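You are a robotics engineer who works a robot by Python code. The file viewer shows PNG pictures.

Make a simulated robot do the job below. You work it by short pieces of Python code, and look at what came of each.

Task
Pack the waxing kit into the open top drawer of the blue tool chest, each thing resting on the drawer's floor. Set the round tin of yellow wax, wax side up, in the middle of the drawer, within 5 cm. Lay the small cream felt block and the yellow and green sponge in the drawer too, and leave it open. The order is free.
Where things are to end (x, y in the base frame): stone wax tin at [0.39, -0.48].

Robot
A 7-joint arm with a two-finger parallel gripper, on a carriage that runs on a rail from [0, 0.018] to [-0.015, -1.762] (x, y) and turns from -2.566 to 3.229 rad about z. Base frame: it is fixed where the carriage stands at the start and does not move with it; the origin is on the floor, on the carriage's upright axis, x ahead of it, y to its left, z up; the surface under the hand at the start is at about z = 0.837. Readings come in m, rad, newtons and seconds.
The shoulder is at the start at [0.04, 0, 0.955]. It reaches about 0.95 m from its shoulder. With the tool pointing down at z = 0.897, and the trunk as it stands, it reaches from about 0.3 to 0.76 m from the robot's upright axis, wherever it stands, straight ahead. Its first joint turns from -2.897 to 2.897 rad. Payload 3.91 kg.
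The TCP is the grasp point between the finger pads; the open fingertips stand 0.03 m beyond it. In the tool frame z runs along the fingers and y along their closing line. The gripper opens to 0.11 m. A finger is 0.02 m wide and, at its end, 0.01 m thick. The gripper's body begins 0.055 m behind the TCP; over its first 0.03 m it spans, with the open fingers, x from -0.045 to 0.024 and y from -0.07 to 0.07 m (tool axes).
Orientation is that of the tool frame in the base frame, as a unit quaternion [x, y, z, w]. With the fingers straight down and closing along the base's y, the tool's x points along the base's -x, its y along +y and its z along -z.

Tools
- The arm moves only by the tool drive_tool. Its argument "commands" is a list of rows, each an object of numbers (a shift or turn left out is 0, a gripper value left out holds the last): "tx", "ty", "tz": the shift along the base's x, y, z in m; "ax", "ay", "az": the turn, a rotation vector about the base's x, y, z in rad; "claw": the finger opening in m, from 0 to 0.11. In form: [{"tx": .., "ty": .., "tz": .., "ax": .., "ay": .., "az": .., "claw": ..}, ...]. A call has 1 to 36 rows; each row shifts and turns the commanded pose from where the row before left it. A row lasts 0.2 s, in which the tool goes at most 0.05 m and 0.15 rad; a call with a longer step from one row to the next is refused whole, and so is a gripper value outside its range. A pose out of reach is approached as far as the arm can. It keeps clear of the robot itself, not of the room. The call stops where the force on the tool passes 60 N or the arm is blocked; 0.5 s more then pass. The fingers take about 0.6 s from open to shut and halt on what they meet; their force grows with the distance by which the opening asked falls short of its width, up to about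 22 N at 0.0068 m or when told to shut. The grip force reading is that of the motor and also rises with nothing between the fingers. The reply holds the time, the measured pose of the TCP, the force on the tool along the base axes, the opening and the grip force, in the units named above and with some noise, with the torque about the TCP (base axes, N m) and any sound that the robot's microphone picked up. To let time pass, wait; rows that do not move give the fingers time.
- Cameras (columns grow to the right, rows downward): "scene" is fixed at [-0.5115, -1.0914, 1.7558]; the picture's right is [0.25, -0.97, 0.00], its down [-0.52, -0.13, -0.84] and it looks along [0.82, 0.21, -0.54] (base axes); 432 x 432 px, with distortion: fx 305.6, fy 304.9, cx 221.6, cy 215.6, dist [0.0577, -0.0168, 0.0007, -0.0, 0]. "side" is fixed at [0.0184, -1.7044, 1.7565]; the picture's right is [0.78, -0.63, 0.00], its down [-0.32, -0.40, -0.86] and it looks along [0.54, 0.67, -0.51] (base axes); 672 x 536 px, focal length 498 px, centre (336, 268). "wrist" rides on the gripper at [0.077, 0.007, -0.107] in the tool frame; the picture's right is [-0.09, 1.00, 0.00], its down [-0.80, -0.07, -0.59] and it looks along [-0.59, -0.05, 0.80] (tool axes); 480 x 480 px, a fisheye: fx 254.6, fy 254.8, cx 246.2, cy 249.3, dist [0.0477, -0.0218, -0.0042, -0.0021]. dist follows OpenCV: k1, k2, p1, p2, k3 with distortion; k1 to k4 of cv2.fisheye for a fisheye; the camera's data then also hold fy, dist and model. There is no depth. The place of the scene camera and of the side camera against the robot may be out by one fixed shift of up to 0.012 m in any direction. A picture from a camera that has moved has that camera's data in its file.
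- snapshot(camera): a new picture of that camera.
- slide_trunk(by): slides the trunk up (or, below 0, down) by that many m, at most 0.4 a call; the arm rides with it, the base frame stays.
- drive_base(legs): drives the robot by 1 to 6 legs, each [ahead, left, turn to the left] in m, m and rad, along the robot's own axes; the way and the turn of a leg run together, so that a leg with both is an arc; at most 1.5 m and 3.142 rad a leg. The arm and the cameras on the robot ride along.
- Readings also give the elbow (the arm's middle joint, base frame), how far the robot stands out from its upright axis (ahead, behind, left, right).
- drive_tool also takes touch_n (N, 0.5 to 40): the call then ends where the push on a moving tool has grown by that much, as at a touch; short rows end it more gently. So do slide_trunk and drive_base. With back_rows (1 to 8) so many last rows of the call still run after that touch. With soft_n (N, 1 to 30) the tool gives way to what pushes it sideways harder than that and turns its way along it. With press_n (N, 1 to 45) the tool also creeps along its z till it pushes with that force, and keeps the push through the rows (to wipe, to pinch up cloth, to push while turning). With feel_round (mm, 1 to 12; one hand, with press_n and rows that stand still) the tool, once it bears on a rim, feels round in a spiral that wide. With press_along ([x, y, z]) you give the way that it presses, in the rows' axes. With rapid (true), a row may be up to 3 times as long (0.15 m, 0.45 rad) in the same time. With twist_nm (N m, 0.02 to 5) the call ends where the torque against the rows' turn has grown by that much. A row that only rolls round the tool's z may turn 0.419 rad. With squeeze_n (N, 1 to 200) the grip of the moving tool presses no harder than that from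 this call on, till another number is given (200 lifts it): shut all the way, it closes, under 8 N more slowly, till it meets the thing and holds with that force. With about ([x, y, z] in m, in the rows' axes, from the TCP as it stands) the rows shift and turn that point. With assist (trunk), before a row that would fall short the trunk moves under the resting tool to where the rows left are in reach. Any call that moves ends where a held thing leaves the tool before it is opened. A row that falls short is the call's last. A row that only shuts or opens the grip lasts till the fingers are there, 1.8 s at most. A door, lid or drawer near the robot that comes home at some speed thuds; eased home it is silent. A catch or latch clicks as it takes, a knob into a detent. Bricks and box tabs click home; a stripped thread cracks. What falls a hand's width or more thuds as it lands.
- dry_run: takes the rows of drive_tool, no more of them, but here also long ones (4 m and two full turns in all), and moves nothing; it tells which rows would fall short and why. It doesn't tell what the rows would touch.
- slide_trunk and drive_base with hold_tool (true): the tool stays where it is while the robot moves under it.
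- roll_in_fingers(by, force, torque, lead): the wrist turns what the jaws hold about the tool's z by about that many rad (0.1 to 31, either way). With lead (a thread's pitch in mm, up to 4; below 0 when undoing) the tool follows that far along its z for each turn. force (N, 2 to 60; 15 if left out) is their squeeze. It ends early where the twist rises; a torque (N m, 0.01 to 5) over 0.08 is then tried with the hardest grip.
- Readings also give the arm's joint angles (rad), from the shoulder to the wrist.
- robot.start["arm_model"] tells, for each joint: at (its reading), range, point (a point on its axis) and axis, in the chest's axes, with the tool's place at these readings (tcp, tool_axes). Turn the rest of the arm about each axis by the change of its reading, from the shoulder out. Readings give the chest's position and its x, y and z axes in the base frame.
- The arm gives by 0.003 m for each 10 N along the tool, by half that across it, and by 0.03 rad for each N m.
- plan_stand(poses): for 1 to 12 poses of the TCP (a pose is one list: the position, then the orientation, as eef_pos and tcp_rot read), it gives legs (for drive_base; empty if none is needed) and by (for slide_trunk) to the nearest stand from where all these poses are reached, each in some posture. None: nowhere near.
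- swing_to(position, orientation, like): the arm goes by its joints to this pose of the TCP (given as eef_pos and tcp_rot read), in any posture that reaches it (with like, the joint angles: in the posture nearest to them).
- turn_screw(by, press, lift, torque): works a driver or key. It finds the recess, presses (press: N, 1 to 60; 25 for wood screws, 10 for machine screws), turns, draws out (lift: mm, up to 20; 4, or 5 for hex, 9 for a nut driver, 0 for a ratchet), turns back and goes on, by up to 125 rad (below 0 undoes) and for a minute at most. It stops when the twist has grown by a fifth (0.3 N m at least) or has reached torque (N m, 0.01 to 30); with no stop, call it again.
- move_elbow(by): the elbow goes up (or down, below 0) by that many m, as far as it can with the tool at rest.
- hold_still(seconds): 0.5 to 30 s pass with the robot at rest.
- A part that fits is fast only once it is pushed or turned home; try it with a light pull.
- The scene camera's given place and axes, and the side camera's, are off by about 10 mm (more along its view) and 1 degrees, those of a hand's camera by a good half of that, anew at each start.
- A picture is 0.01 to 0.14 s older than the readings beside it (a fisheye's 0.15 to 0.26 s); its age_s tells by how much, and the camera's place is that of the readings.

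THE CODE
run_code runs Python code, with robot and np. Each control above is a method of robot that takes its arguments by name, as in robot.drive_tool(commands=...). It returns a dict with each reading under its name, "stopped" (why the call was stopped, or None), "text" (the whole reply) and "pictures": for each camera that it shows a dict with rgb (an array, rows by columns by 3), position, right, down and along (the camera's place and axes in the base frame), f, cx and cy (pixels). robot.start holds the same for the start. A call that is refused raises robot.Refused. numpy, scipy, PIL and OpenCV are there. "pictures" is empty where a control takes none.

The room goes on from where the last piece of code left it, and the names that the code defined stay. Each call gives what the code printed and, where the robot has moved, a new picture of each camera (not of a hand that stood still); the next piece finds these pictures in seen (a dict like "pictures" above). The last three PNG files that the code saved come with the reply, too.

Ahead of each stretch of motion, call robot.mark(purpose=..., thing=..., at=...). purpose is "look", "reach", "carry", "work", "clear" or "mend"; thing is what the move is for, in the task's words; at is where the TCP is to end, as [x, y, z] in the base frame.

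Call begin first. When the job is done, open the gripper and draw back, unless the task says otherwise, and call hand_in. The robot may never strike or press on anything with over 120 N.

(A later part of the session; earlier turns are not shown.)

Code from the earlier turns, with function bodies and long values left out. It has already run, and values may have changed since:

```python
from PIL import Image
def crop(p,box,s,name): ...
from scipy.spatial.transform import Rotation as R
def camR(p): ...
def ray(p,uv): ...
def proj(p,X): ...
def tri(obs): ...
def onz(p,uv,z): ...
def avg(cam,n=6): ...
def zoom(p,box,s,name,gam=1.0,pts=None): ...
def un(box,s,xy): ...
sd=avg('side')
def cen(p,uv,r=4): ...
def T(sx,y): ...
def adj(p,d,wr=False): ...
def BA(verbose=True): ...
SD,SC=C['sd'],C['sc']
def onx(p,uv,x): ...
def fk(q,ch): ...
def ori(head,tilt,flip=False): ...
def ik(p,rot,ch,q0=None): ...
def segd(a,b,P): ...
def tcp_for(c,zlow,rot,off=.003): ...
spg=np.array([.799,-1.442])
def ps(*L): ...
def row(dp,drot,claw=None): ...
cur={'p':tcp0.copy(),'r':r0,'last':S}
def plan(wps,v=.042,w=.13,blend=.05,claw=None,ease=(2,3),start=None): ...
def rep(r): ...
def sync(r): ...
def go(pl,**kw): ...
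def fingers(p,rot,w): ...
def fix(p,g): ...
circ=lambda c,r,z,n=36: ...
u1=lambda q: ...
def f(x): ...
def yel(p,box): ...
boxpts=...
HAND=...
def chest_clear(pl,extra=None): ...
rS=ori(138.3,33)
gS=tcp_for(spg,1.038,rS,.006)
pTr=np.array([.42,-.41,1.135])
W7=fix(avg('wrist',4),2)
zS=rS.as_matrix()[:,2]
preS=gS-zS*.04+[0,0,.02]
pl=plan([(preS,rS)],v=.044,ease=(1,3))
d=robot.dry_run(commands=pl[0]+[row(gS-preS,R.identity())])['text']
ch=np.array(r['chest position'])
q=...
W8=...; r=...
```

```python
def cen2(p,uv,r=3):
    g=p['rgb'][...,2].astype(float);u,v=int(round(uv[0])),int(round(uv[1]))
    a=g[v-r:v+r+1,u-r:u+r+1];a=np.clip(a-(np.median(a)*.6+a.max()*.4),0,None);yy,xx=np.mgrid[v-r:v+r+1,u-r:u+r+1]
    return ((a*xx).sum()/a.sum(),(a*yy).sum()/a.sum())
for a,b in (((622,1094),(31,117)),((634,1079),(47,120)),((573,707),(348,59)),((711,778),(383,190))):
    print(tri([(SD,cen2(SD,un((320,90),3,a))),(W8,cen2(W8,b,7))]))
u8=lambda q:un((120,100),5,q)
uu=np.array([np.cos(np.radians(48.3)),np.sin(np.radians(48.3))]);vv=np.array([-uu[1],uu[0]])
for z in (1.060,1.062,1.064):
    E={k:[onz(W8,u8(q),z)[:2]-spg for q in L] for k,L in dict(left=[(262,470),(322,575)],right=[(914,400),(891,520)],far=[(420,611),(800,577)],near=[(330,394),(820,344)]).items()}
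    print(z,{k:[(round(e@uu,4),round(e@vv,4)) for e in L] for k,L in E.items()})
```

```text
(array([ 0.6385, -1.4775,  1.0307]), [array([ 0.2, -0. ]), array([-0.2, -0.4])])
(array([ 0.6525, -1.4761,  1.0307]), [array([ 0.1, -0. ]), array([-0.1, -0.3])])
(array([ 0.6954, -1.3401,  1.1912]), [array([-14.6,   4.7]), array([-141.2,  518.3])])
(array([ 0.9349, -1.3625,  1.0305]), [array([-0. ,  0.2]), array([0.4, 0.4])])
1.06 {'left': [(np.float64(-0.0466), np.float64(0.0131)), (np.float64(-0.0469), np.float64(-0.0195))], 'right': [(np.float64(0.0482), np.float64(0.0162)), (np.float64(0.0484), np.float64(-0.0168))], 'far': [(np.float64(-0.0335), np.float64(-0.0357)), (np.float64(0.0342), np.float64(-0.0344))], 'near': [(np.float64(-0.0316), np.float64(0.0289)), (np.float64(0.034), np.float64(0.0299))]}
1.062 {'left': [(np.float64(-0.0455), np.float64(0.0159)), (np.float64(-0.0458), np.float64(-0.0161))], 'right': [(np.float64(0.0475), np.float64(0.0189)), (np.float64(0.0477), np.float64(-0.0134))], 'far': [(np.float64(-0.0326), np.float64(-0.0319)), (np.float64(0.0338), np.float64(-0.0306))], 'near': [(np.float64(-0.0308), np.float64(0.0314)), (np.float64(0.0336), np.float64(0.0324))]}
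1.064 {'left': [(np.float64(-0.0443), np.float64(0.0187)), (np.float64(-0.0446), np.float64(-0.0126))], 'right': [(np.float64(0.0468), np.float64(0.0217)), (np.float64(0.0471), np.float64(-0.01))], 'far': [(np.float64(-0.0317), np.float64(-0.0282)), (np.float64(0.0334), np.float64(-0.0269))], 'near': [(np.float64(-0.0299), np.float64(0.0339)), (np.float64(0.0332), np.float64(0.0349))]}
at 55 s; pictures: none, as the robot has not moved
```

```python
spg=spg+.001*uu-.001*vv;gS=tcp_for(spg,1.0355,rS,.006)
robot.mark(purpose='reach',thing='yellow and green sponge',at=gS.round(3).tolist())
r=go(plan([(gS,rS)],v=.025,ease=(1,2)))
if not r['stopped']:
    r=robot.drive_tool(commands=[{'claw':0.076}],squeeze_n=7);rep(r)
gS_act=np.array(r['eef_pos']);rS_act=R.from_quat(r['tcp_rot']);spg_in_tool=rS_act.inv().apply(np.r_[spg,1.0307]-gS_act)
W9=fix(avg('wrist',3),2);zoom(W9,(100,140,380,330),4,'a.png',.6)
zoom(fix(avg('side',3),1),(480,310,640,440),6,'b.png',.7)
```

```text
{'stopped': None, 'clock': 56.2, 'eef_pos': [0.7923, -1.4359, 1.0681], 'ft_force': [-0.5, 0.9, -0.7], 'wrist_torque': [0.0, -0.01, -0.02], 'width': 0.1097, 'finger_force': 0.1, 'joint angles': [0.26, 0.946, 0.635, 0.75, -0.97, 1.201, 0.981], 'elbow': [0.3491, -1.4039, 1.2112], 'robot x, y, heading': [-0.0096, -1.3414, 0.003], 'trunk travel left (down, up)': [-0.46, 0.13]}
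["joints allow a turn about the tool's z of: [2.094, -4.014]"]
err [-0.0004 -0.0009  0.002 ] [ 0.002 -0.002 -0.001]
{'stopped': None, 'clock': 59.1, 'eef_pos': [0.7932, -1.4353, 1.0669], 'ft_force': [0.5, -0.2, 2.3], 'wrist_torque': [0.01, 0.0, 0.02], 'width': 0.0811, 'finger_force': 4.6, 'joint angles': [0.255, 0.951, 0.632, 0.738, -0.969, 1.211, 0.974], 'elbow': [0.3509, -1.4005, 1.2093], 'robot x, y, heading': [-0.0096, -1.3414, 0.003], 'trunk travel left (down, up)': [-0.46, 0.13]}
['mean force: [0.05, -0.05, 0.36]', "joints allow a turn about the tool's z of: [2.094, -4.014]"]
at 59 s; pictures: scene, wrist, side, a.png, b.png
```

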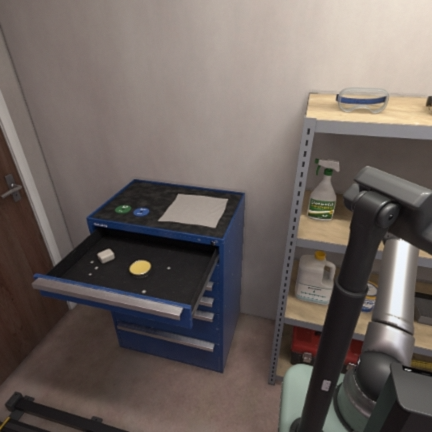

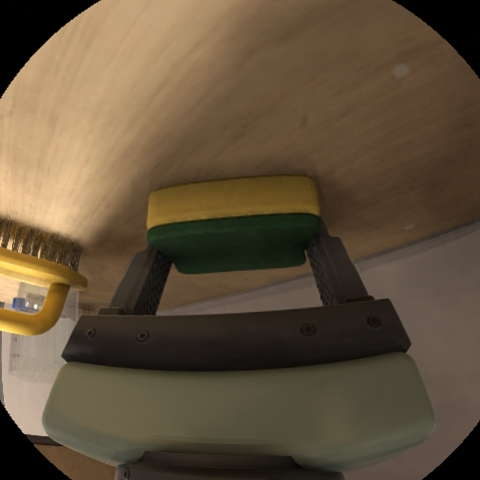

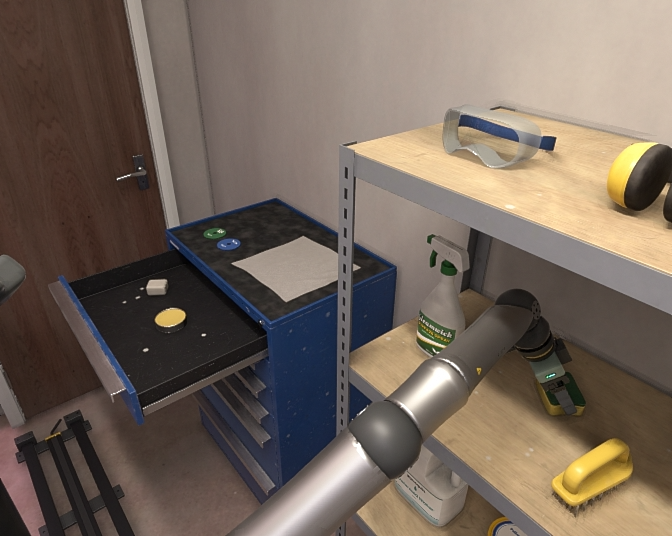

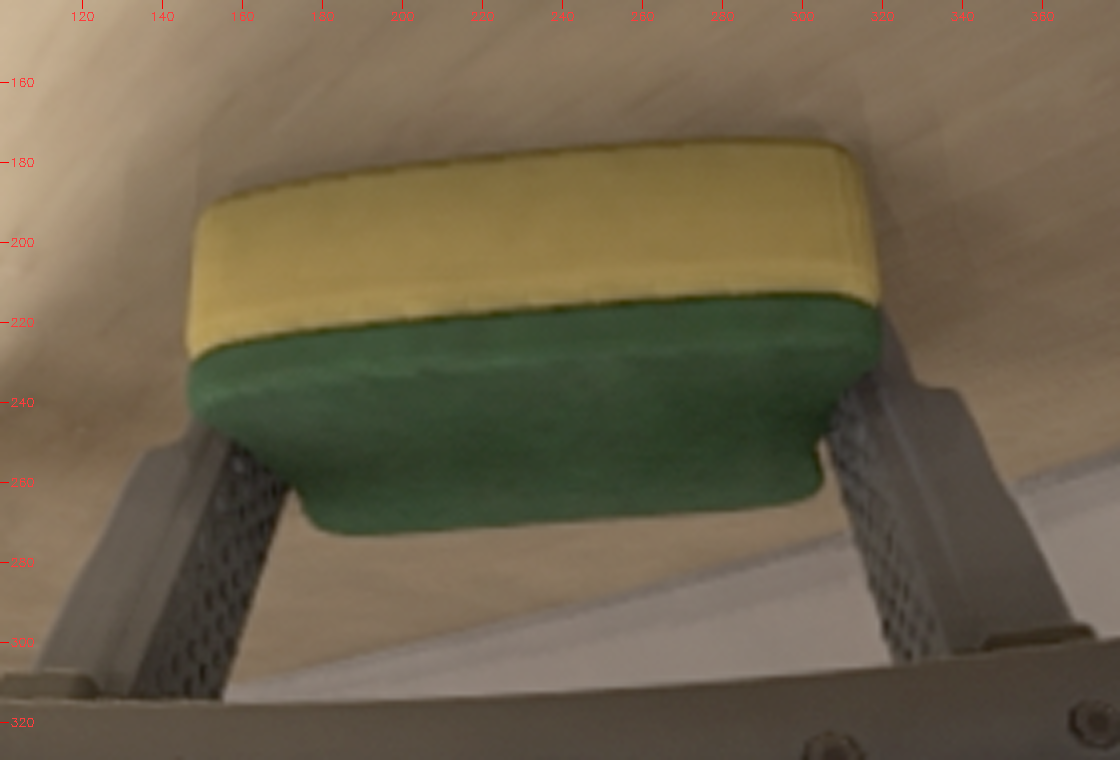

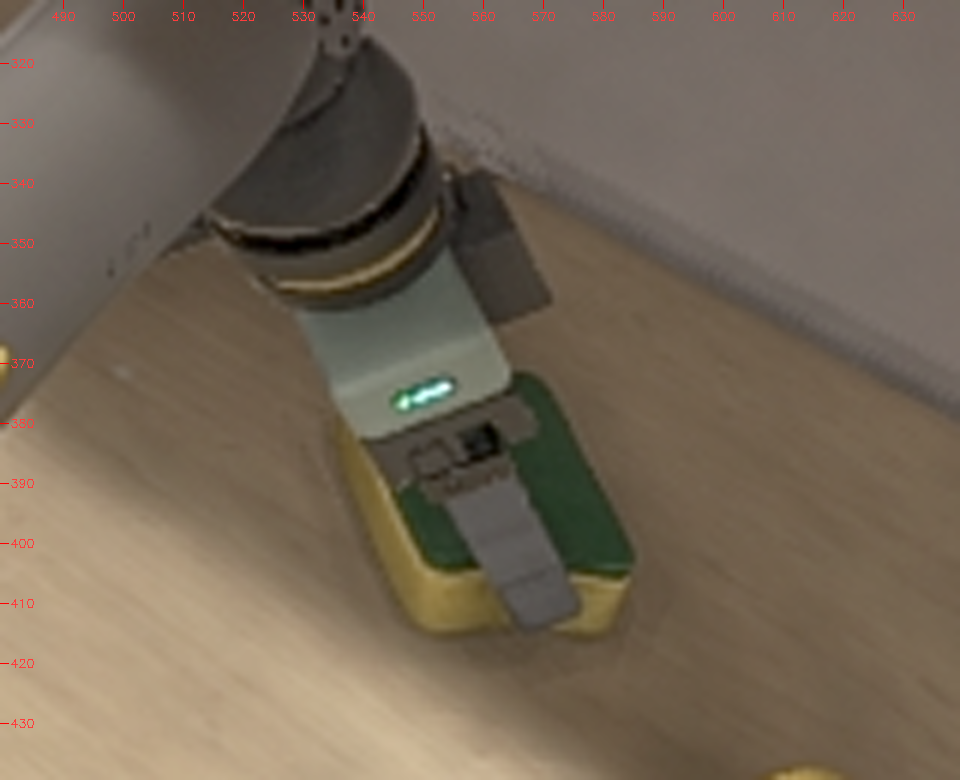

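```python
rP=R.from_euler('z',203-138.3,degrees=True)*rS;pP=np.r_[.42,-.65,.8378]-rP.apply(spg_in_tool)
rM=R.from_euler('z',10,degrees=True)*rS
pl=plan([(cur['p']+[-.03,.012,.055],rS),(np.array([.40,-1.39,1.125]),rM),(np.array([.39,-1.05,1.10]),R.from_euler('z',40,degrees=True)*rS),(np.array([pP[0]-.005,pP[1],1.03]),rP),(pP+[0,0,.01],rP)],v=.047,blend=.09,ease=(2,3))
print(len(pl[0]),robot.dry_run(commands=pl[0])['text'] if len(pl[0])<=36 else 'long',pP)
ex=rS_act.inv().apply(boxpts(spg,48.3,.095,.065,(1.0307,1.061))-gS_act)
BOX={'post':([.53,-1.125,0],[.575,-1.08,1.5]),'shelf':([.533,-2.3,.99],[.98,-1.08,1.031]),'top':([.533,-2.3,1.457],[.98,-1.08,1.5]),'bottle':([.68,-1.26,1.03],[.76,-1.14,1.31]),'brush':([.57,-1.62,1.03],[.73,-1.54,1.13]),
'chest':([.533,-.82,.915],[.99,-.14,.969]),'front':([.138,-.79,.826],[.197,-.16,.93]),'wall':([.19,-.785,.83],[.54,-.768,.91]),'tin':([.343,-.525,.83],[.435,-.43,.86])}
def bd(P,b): return np.linalg.norm(np.maximum(np.maximum(np.array(b[0])-P,P-np.array(b[1])),0),axis=1).min()
q=np.array(r['joint angles']);res={k:[9,9] for k in BOX}
for i,(p,rr) in enumerate(zip(pl[1],pl[2])):
    q,e=ik(p,rr,ch,q);P=fk(q,ch)[2];H=p+rr.apply(np.vstack([HAND,ex]));L=np.vstack([np.linspace(P[1],P[3],15),np.linspace(P[3],P[5],15),np.linspace(P[5],P[6],4)])
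    for k,b in BOX.items():
        if i>2 or k!='shelf':res[k]=[min(res[k][0],bd(H,b)),min(res[k][1],bd(L,b))]
    if i%3==0:print(p.round(3),q.round(2),round(e,4))
print({k:np.round(v,3).tolist() for k,v in res.items()})
```

```text
30 every row is in reach [ 0.411  -0.6538  0.874 ]
[ 0.793 -1.435  1.066] [ 0.03  0.89  0.    0.75 -0.41  1.08  0.81] 0.0
[ 0.726 -1.42   1.118] [ 0.01  0.62  0.    1.09 -0.43  1.01  0.85] 0.0
[ 0.59  -1.407  1.123] [ 0.    0.22  0.    1.69 -0.47  0.81  0.89] 0.0
[ 0.455 -1.391  1.124] [-0.03 -0.14  0.    2.1  -0.47  0.75  0.88] 0.0
[ 0.397 -1.278  1.117] [-0.37 -0.27  0.    2.23 -0.54  0.81  1.05] 0.0
[ 0.393 -1.142  1.107] [-0.71 -0.12  0.    2.13 -0.6   0.84  1.22] 0.0
[ 0.392 -1.006  1.092] [-0.92  0.1   0.    1.93 -0.62  0.83  1.26] 0.0
[ 0.397 -0.871  1.068] [-1.05  0.38  0.    1.62 -0.6   0.85  1.22] 0.0
[ 0.403 -0.736  1.044] [-1.13  0.69  0.    1.17 -0.52  0.93  1.06] 0.0
[ 0.409 -0.654  0.952] [-1.16  1.01 -0.    0.83 -0.49  0.92  0.99] 0.0
[ 0.411 -0.654  0.884] [-1.16  1.08 -0.    0.89 -0.54  0.81  1.07] 0.0
{'post': [0.088, 0.21], 'shelf': [0.051, 0.2], 'top': [0.217, 0.155], 'bottle': [0.035, 0.092], 'brush': [0.048, 0.162], 'chest': [0.066, 0.192], 'front': [0.042, 0.16], 'wall': [0.025, 0.122], 'tin': [0.069, 0.209]}
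at 59 s; pictures: scene, wrist, side
```

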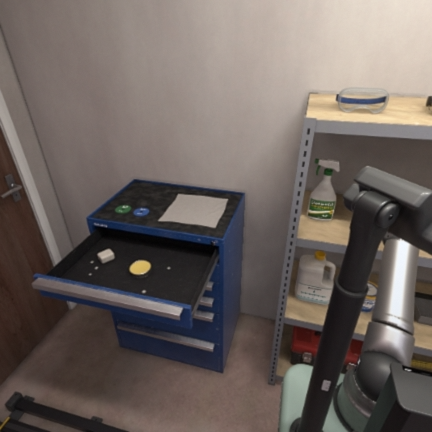

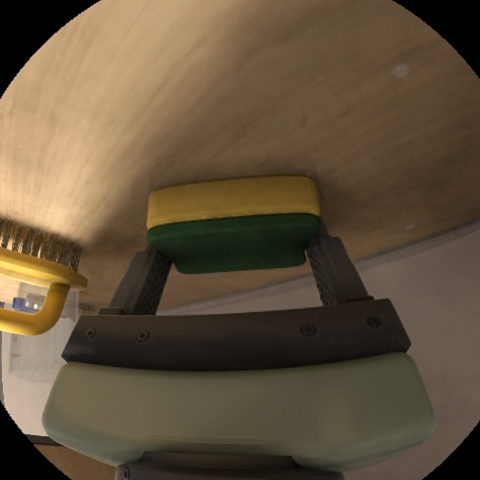

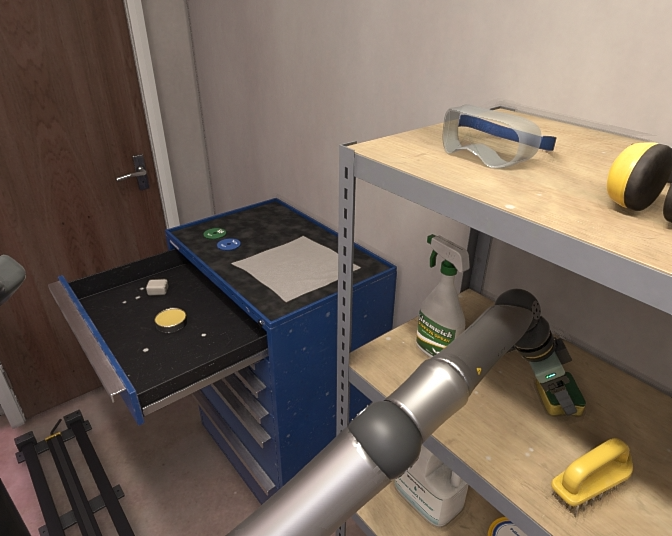

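```python
pP=np.r_[.42,-.64,.8378]-rP.apply(spg_in_tool)
pl=plan([(cur['p']+[-.03,.01,.055],rS),(np.array([.40,-1.395,1.125]),rM),(np.array([.39,-1.05,1.10]),R.from_euler('z',40,degrees=True)*rS),(np.array([pP[0]-.005,pP[1],1.03]),rP),(pP+[0,0,.01],rP)],v=.047,blend=.09,ease=(2,3))
d=robot.dry_run(commands=pl[0]+[{'tz':-.013}])['text'];print(len(pl[0]),d)
if d.startswith('every'):
    robot.mark(purpose='carry',thing='yellow and green sponge',at=pP.round(3).tolist())
    r=go(pl)
    if not r['stopped']:
        r=robot.drive_tool(commands=[{'tz':-.004},{'tz':-.003},{'tz':-.002},{'tz':-.002},{'tz':-.001}],touch_n=2);rep(r);sync(r)
    zoom(fix(avg('side',3),1),(100,270,280,400),6,'b.png',.6)
```

```text
30 every row is in reach
{'stopped': None, 'clock': 66.8, 'eef_pos': [0.4119, -0.6428, 0.8849], 'ft_force': [-0.2, -0.5, -0.7], 'wrist_torque': [0.01, -0.01, -0.01], 'width': 0.0777, 'finger_force': 4.7, 'joint angles': [-1.047, 1.147, 0.314, 0.787, -0.855, 0.93, 1.152], 'elbow': [0.1966, -1.0217, 1.1396], 'robot x, y, heading': [-0.0096, -1.3414, 0.003], 'trunk travel left (down, up)': [-0.46, 0.13]}
["joints allow a turn about the tool's z of: [1.92, -4.189]"]
err [0.0009 0.001  0.0009] [ 0.001  0.001 -0.002]
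{'stopped': "stopped in row 5: the force on the tool changed by as much as was asked; the commanded pose now lies on the row's line, as far along as the tool got", 'clock': 68.7, 'eef_pos': [0.4106, -0.6451, 0.873], 'ft_force': [0.8, 0.6, 0.9], 'wrist_torque': [0.03, -0.03, 0.01], 'width': 0.0777, 'finger_force': 5.3, 'joint angles': [-1.047, 1.152, 0.305, 0.805, -0.86, 0.909, 1.169], 'elbow': [0.1992, -1.0209, 1.1396], 'robot x, y, heading': [-0.0096, -1.3414, 0.003], 'trunk travel left (down, up)': [-0.46, 0.13]}
["joints allow a turn about the tool's z of: [2.269, -4.189]", "stopped in row 5: the force on the tool changed by as much as was asked; the commanded pose now lies on the row's line, as far along as the tool got"]
at 69 s; pictures: scene, wrist, side, b.png
```

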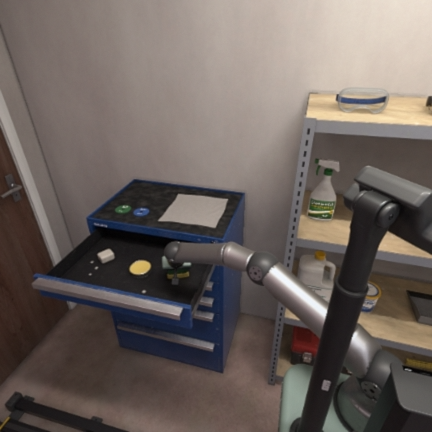

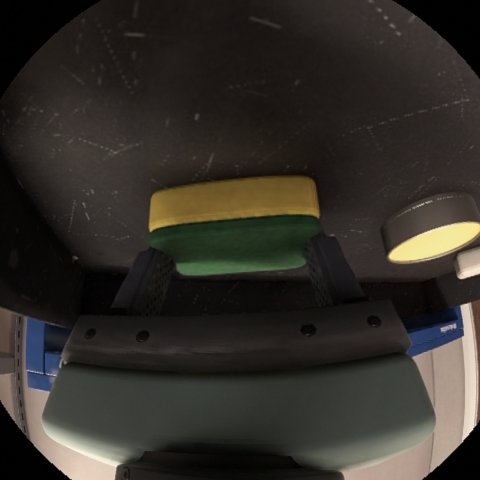

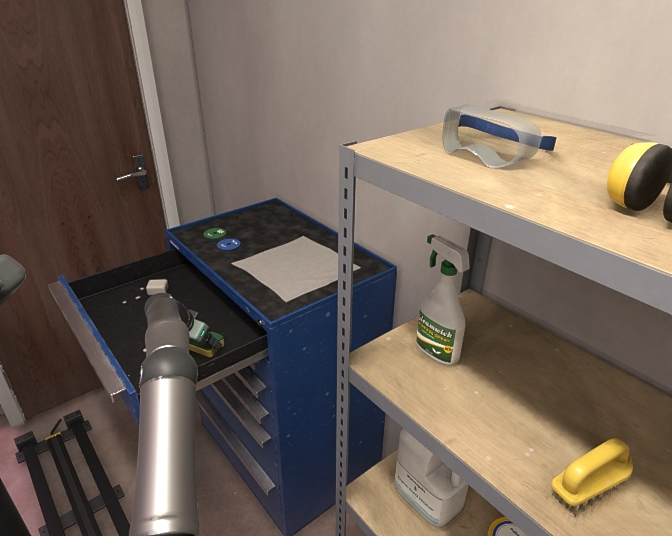

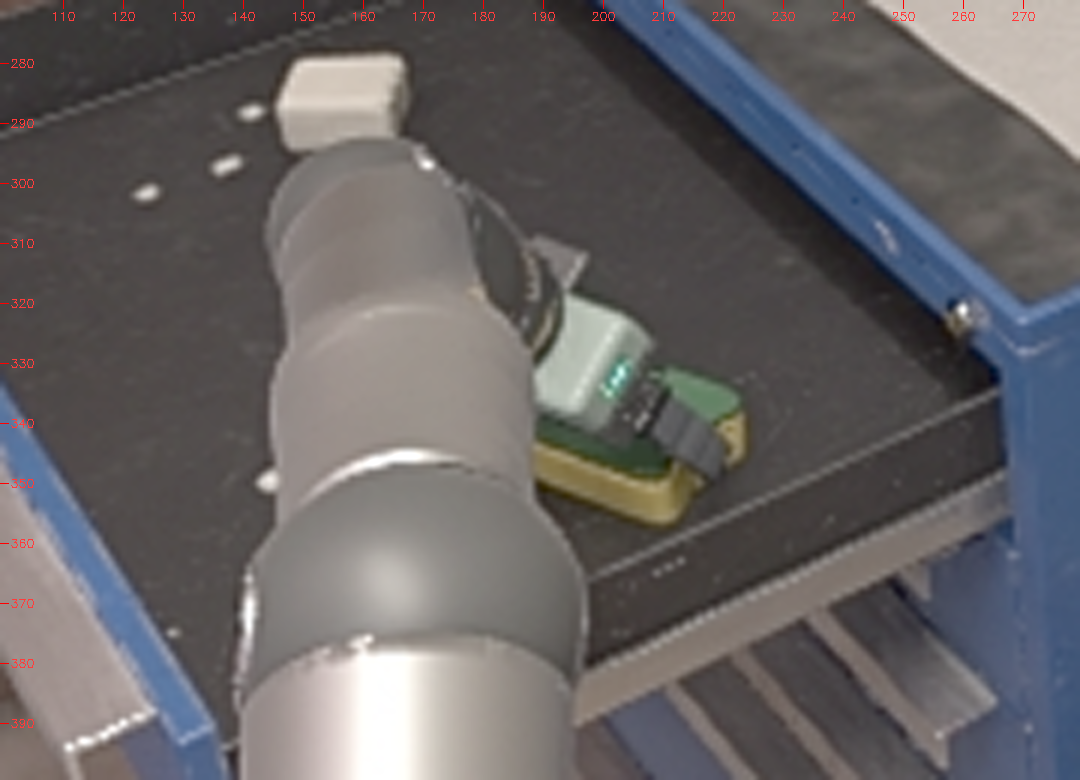

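```python
pE=np.array([.385,-.78,1.12])
pl=plan([(cur['p']+[-.008,-.006,.10],cur['r']),(pE,cur['r'])],v=.044,blend=.045,ease=(2,2))
d=robot.dry_run(commands=pl[0])['text'];print(len(pl[0]),d)
if d.startswith('every'):
    robot.mark(purpose='clear',thing='yellow and green sponge',at=pE.tolist())
    r=robot.drive_tool(commands=[{'claw':.11}]);rep(r)
    if r['width']>.105: r=go(pl)
SDf=fix(avg('side',6),1);SCf=fix(avg('scene',6),0);Wf=fix(avg('wrist',4),2)
try:
    print('tin top, scene',onz(SCf,yel(SCf,(126,258,154,277)),.860),'side',onz(SDf,yel(SDf,(150,305,190,331)),.860))
except Exception as e: print(e)
zoom(SCf,(20,170,260,340),5,'a.png',.7)
zoom(Wf,(60,0,480,330),3,'b.png',.7)
df=np.abs(SDf['rgb'].astype(int)-sd['rgb'].astype(int)).max(2)
Image.fromarray(np.clip(df*3,0,255).astype(np.uint8)).save('c.png')
```

```text
9 every row is in reach
{'stopped': None, 'clock': 69.3, 'eef_pos': [0.4105, -0.6451, 0.8728], 'ft_force': [-0.2, -0.4, 0.5], 'wrist_torque': [0.01, 0.03, -0.01], 'width': 0.1098, 'finger_force': 0.0, 'joint angles': [-1.047, 1.152, 0.305, 0.805, -0.86, 0.909, 1.169], 'elbow': [0.1992, -1.0209, 1.1396], 'robot x, y, heading': [-0.0096, -1.3414, 0.003], 'trunk travel left (down, up)': [-0.46, 0.13]}
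['mean force: [0.15, 0.43, 0.72]', "joints allow a turn about the tool's z of: [2.269, -4.189]"]
{'stopped': None, 'clock': 71.5, 'eef_pos': [0.3876, -0.7787, 1.1183], 'ft_force': [0.2, 0.6, 0.6], 'wrist_torque': [0.01, 0.02, 0.0], 'width': 0.1098, 'finger_force': 0.0, 'joint angles': [-0.848, 0.531, 0.412, 1.279, -0.709, 1.028, 1.044], 'elbow': [0.1649, -1.1647, 1.3243], 'robot x, y, heading': [-0.0096, -1.3414, 0.003], 'trunk travel left (down, up)': [-0.46, 0.13]}
["joints allow a turn about the tool's z of: [2.094, -4.189]"]
err [ 0.0026  0.0013 -0.0017] [0. 0. 0.]
index -1 is out of bounds for axis 0 with size 0
at 72 s; pictures: scene, wrist, side, a.png, b.png, c.png
```

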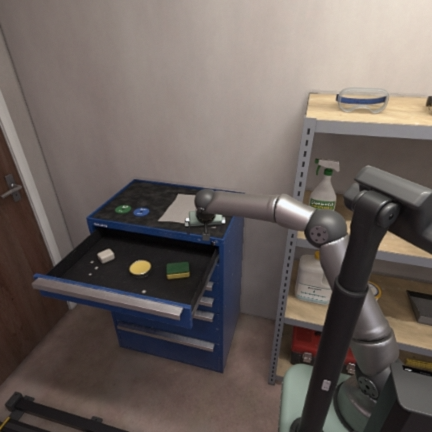

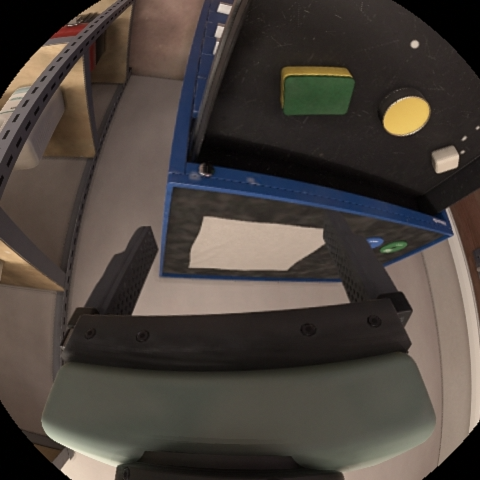

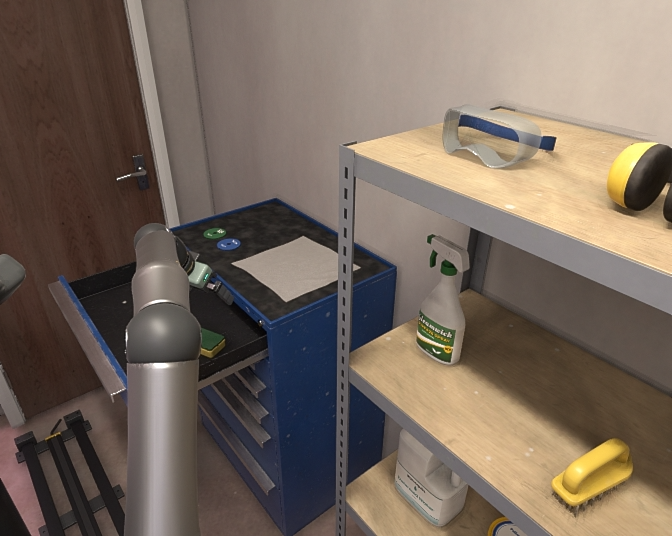

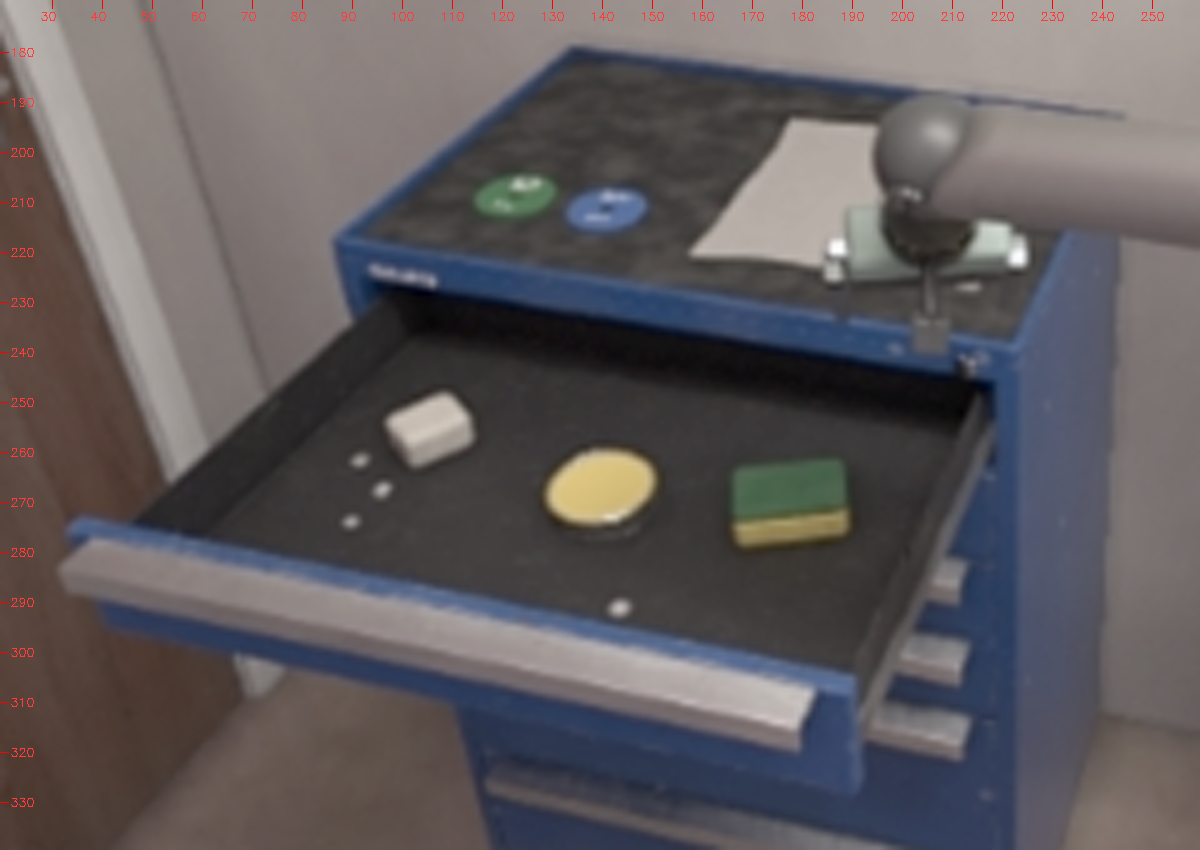

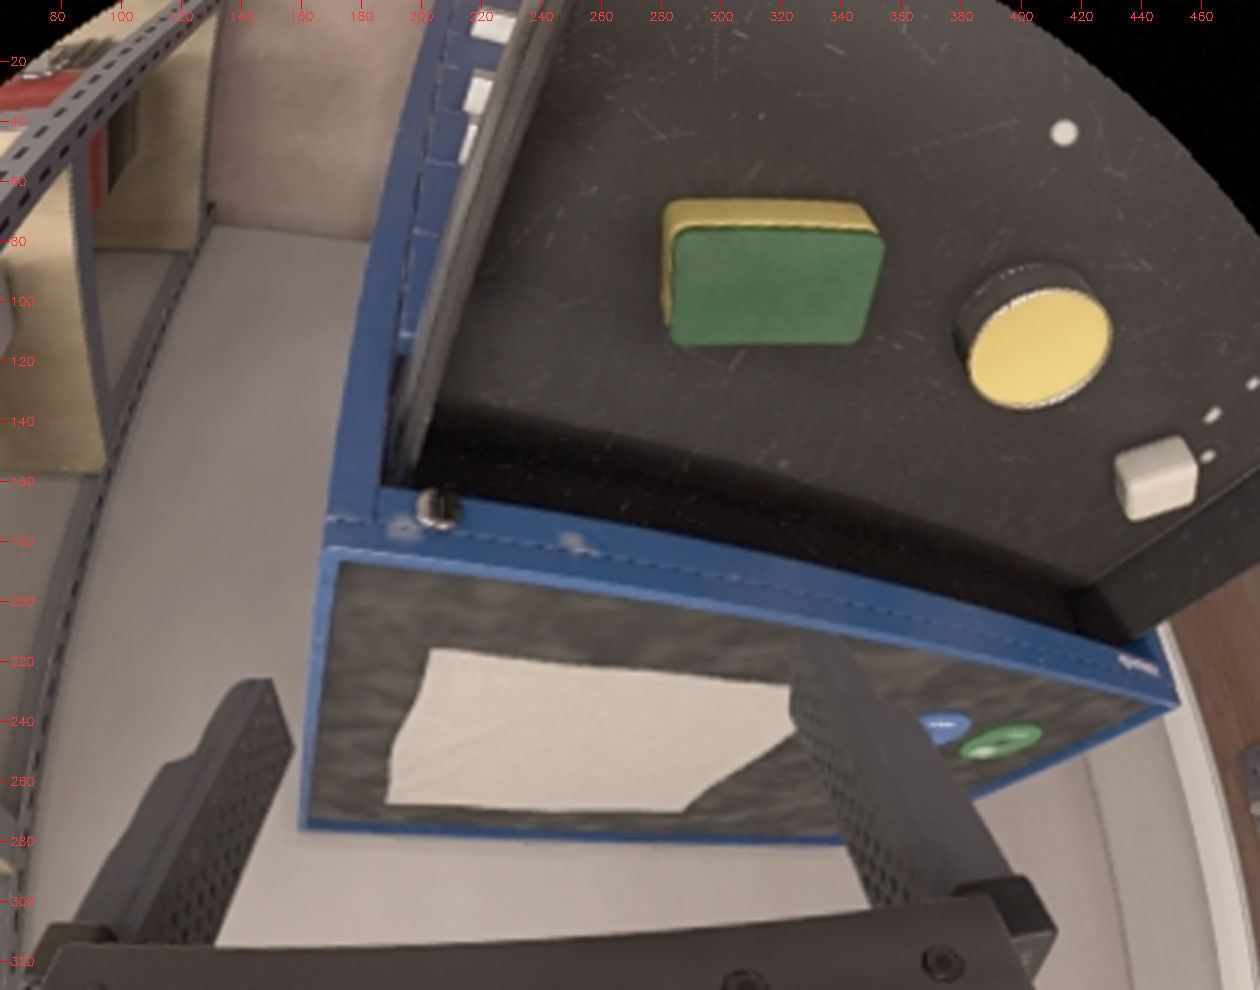

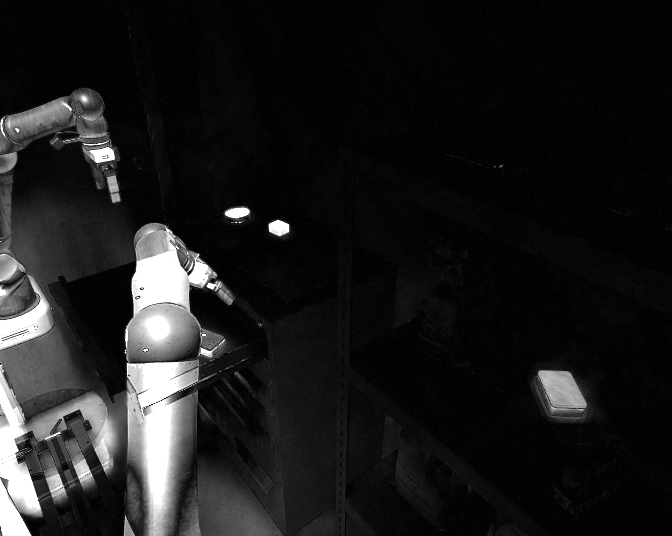

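```python
P,e=tri([(SCf,yel(SCf,(126,258,154,277))),(Wf,yel(Wf,(376,90,436,140)))]);print(P,e,'off by',np.linalg.norm(P[:2]-[.39,-.48]))
```

```text
[ 0.3916 -0.479   0.8552] [array([0.2, 0.5]), array([0.6, 1.4])] off by 0.0018963971901409717
at 72 s; pictures: none, as the robot has not moved
```

Request:
hand_in()

```text
Handed in.
```

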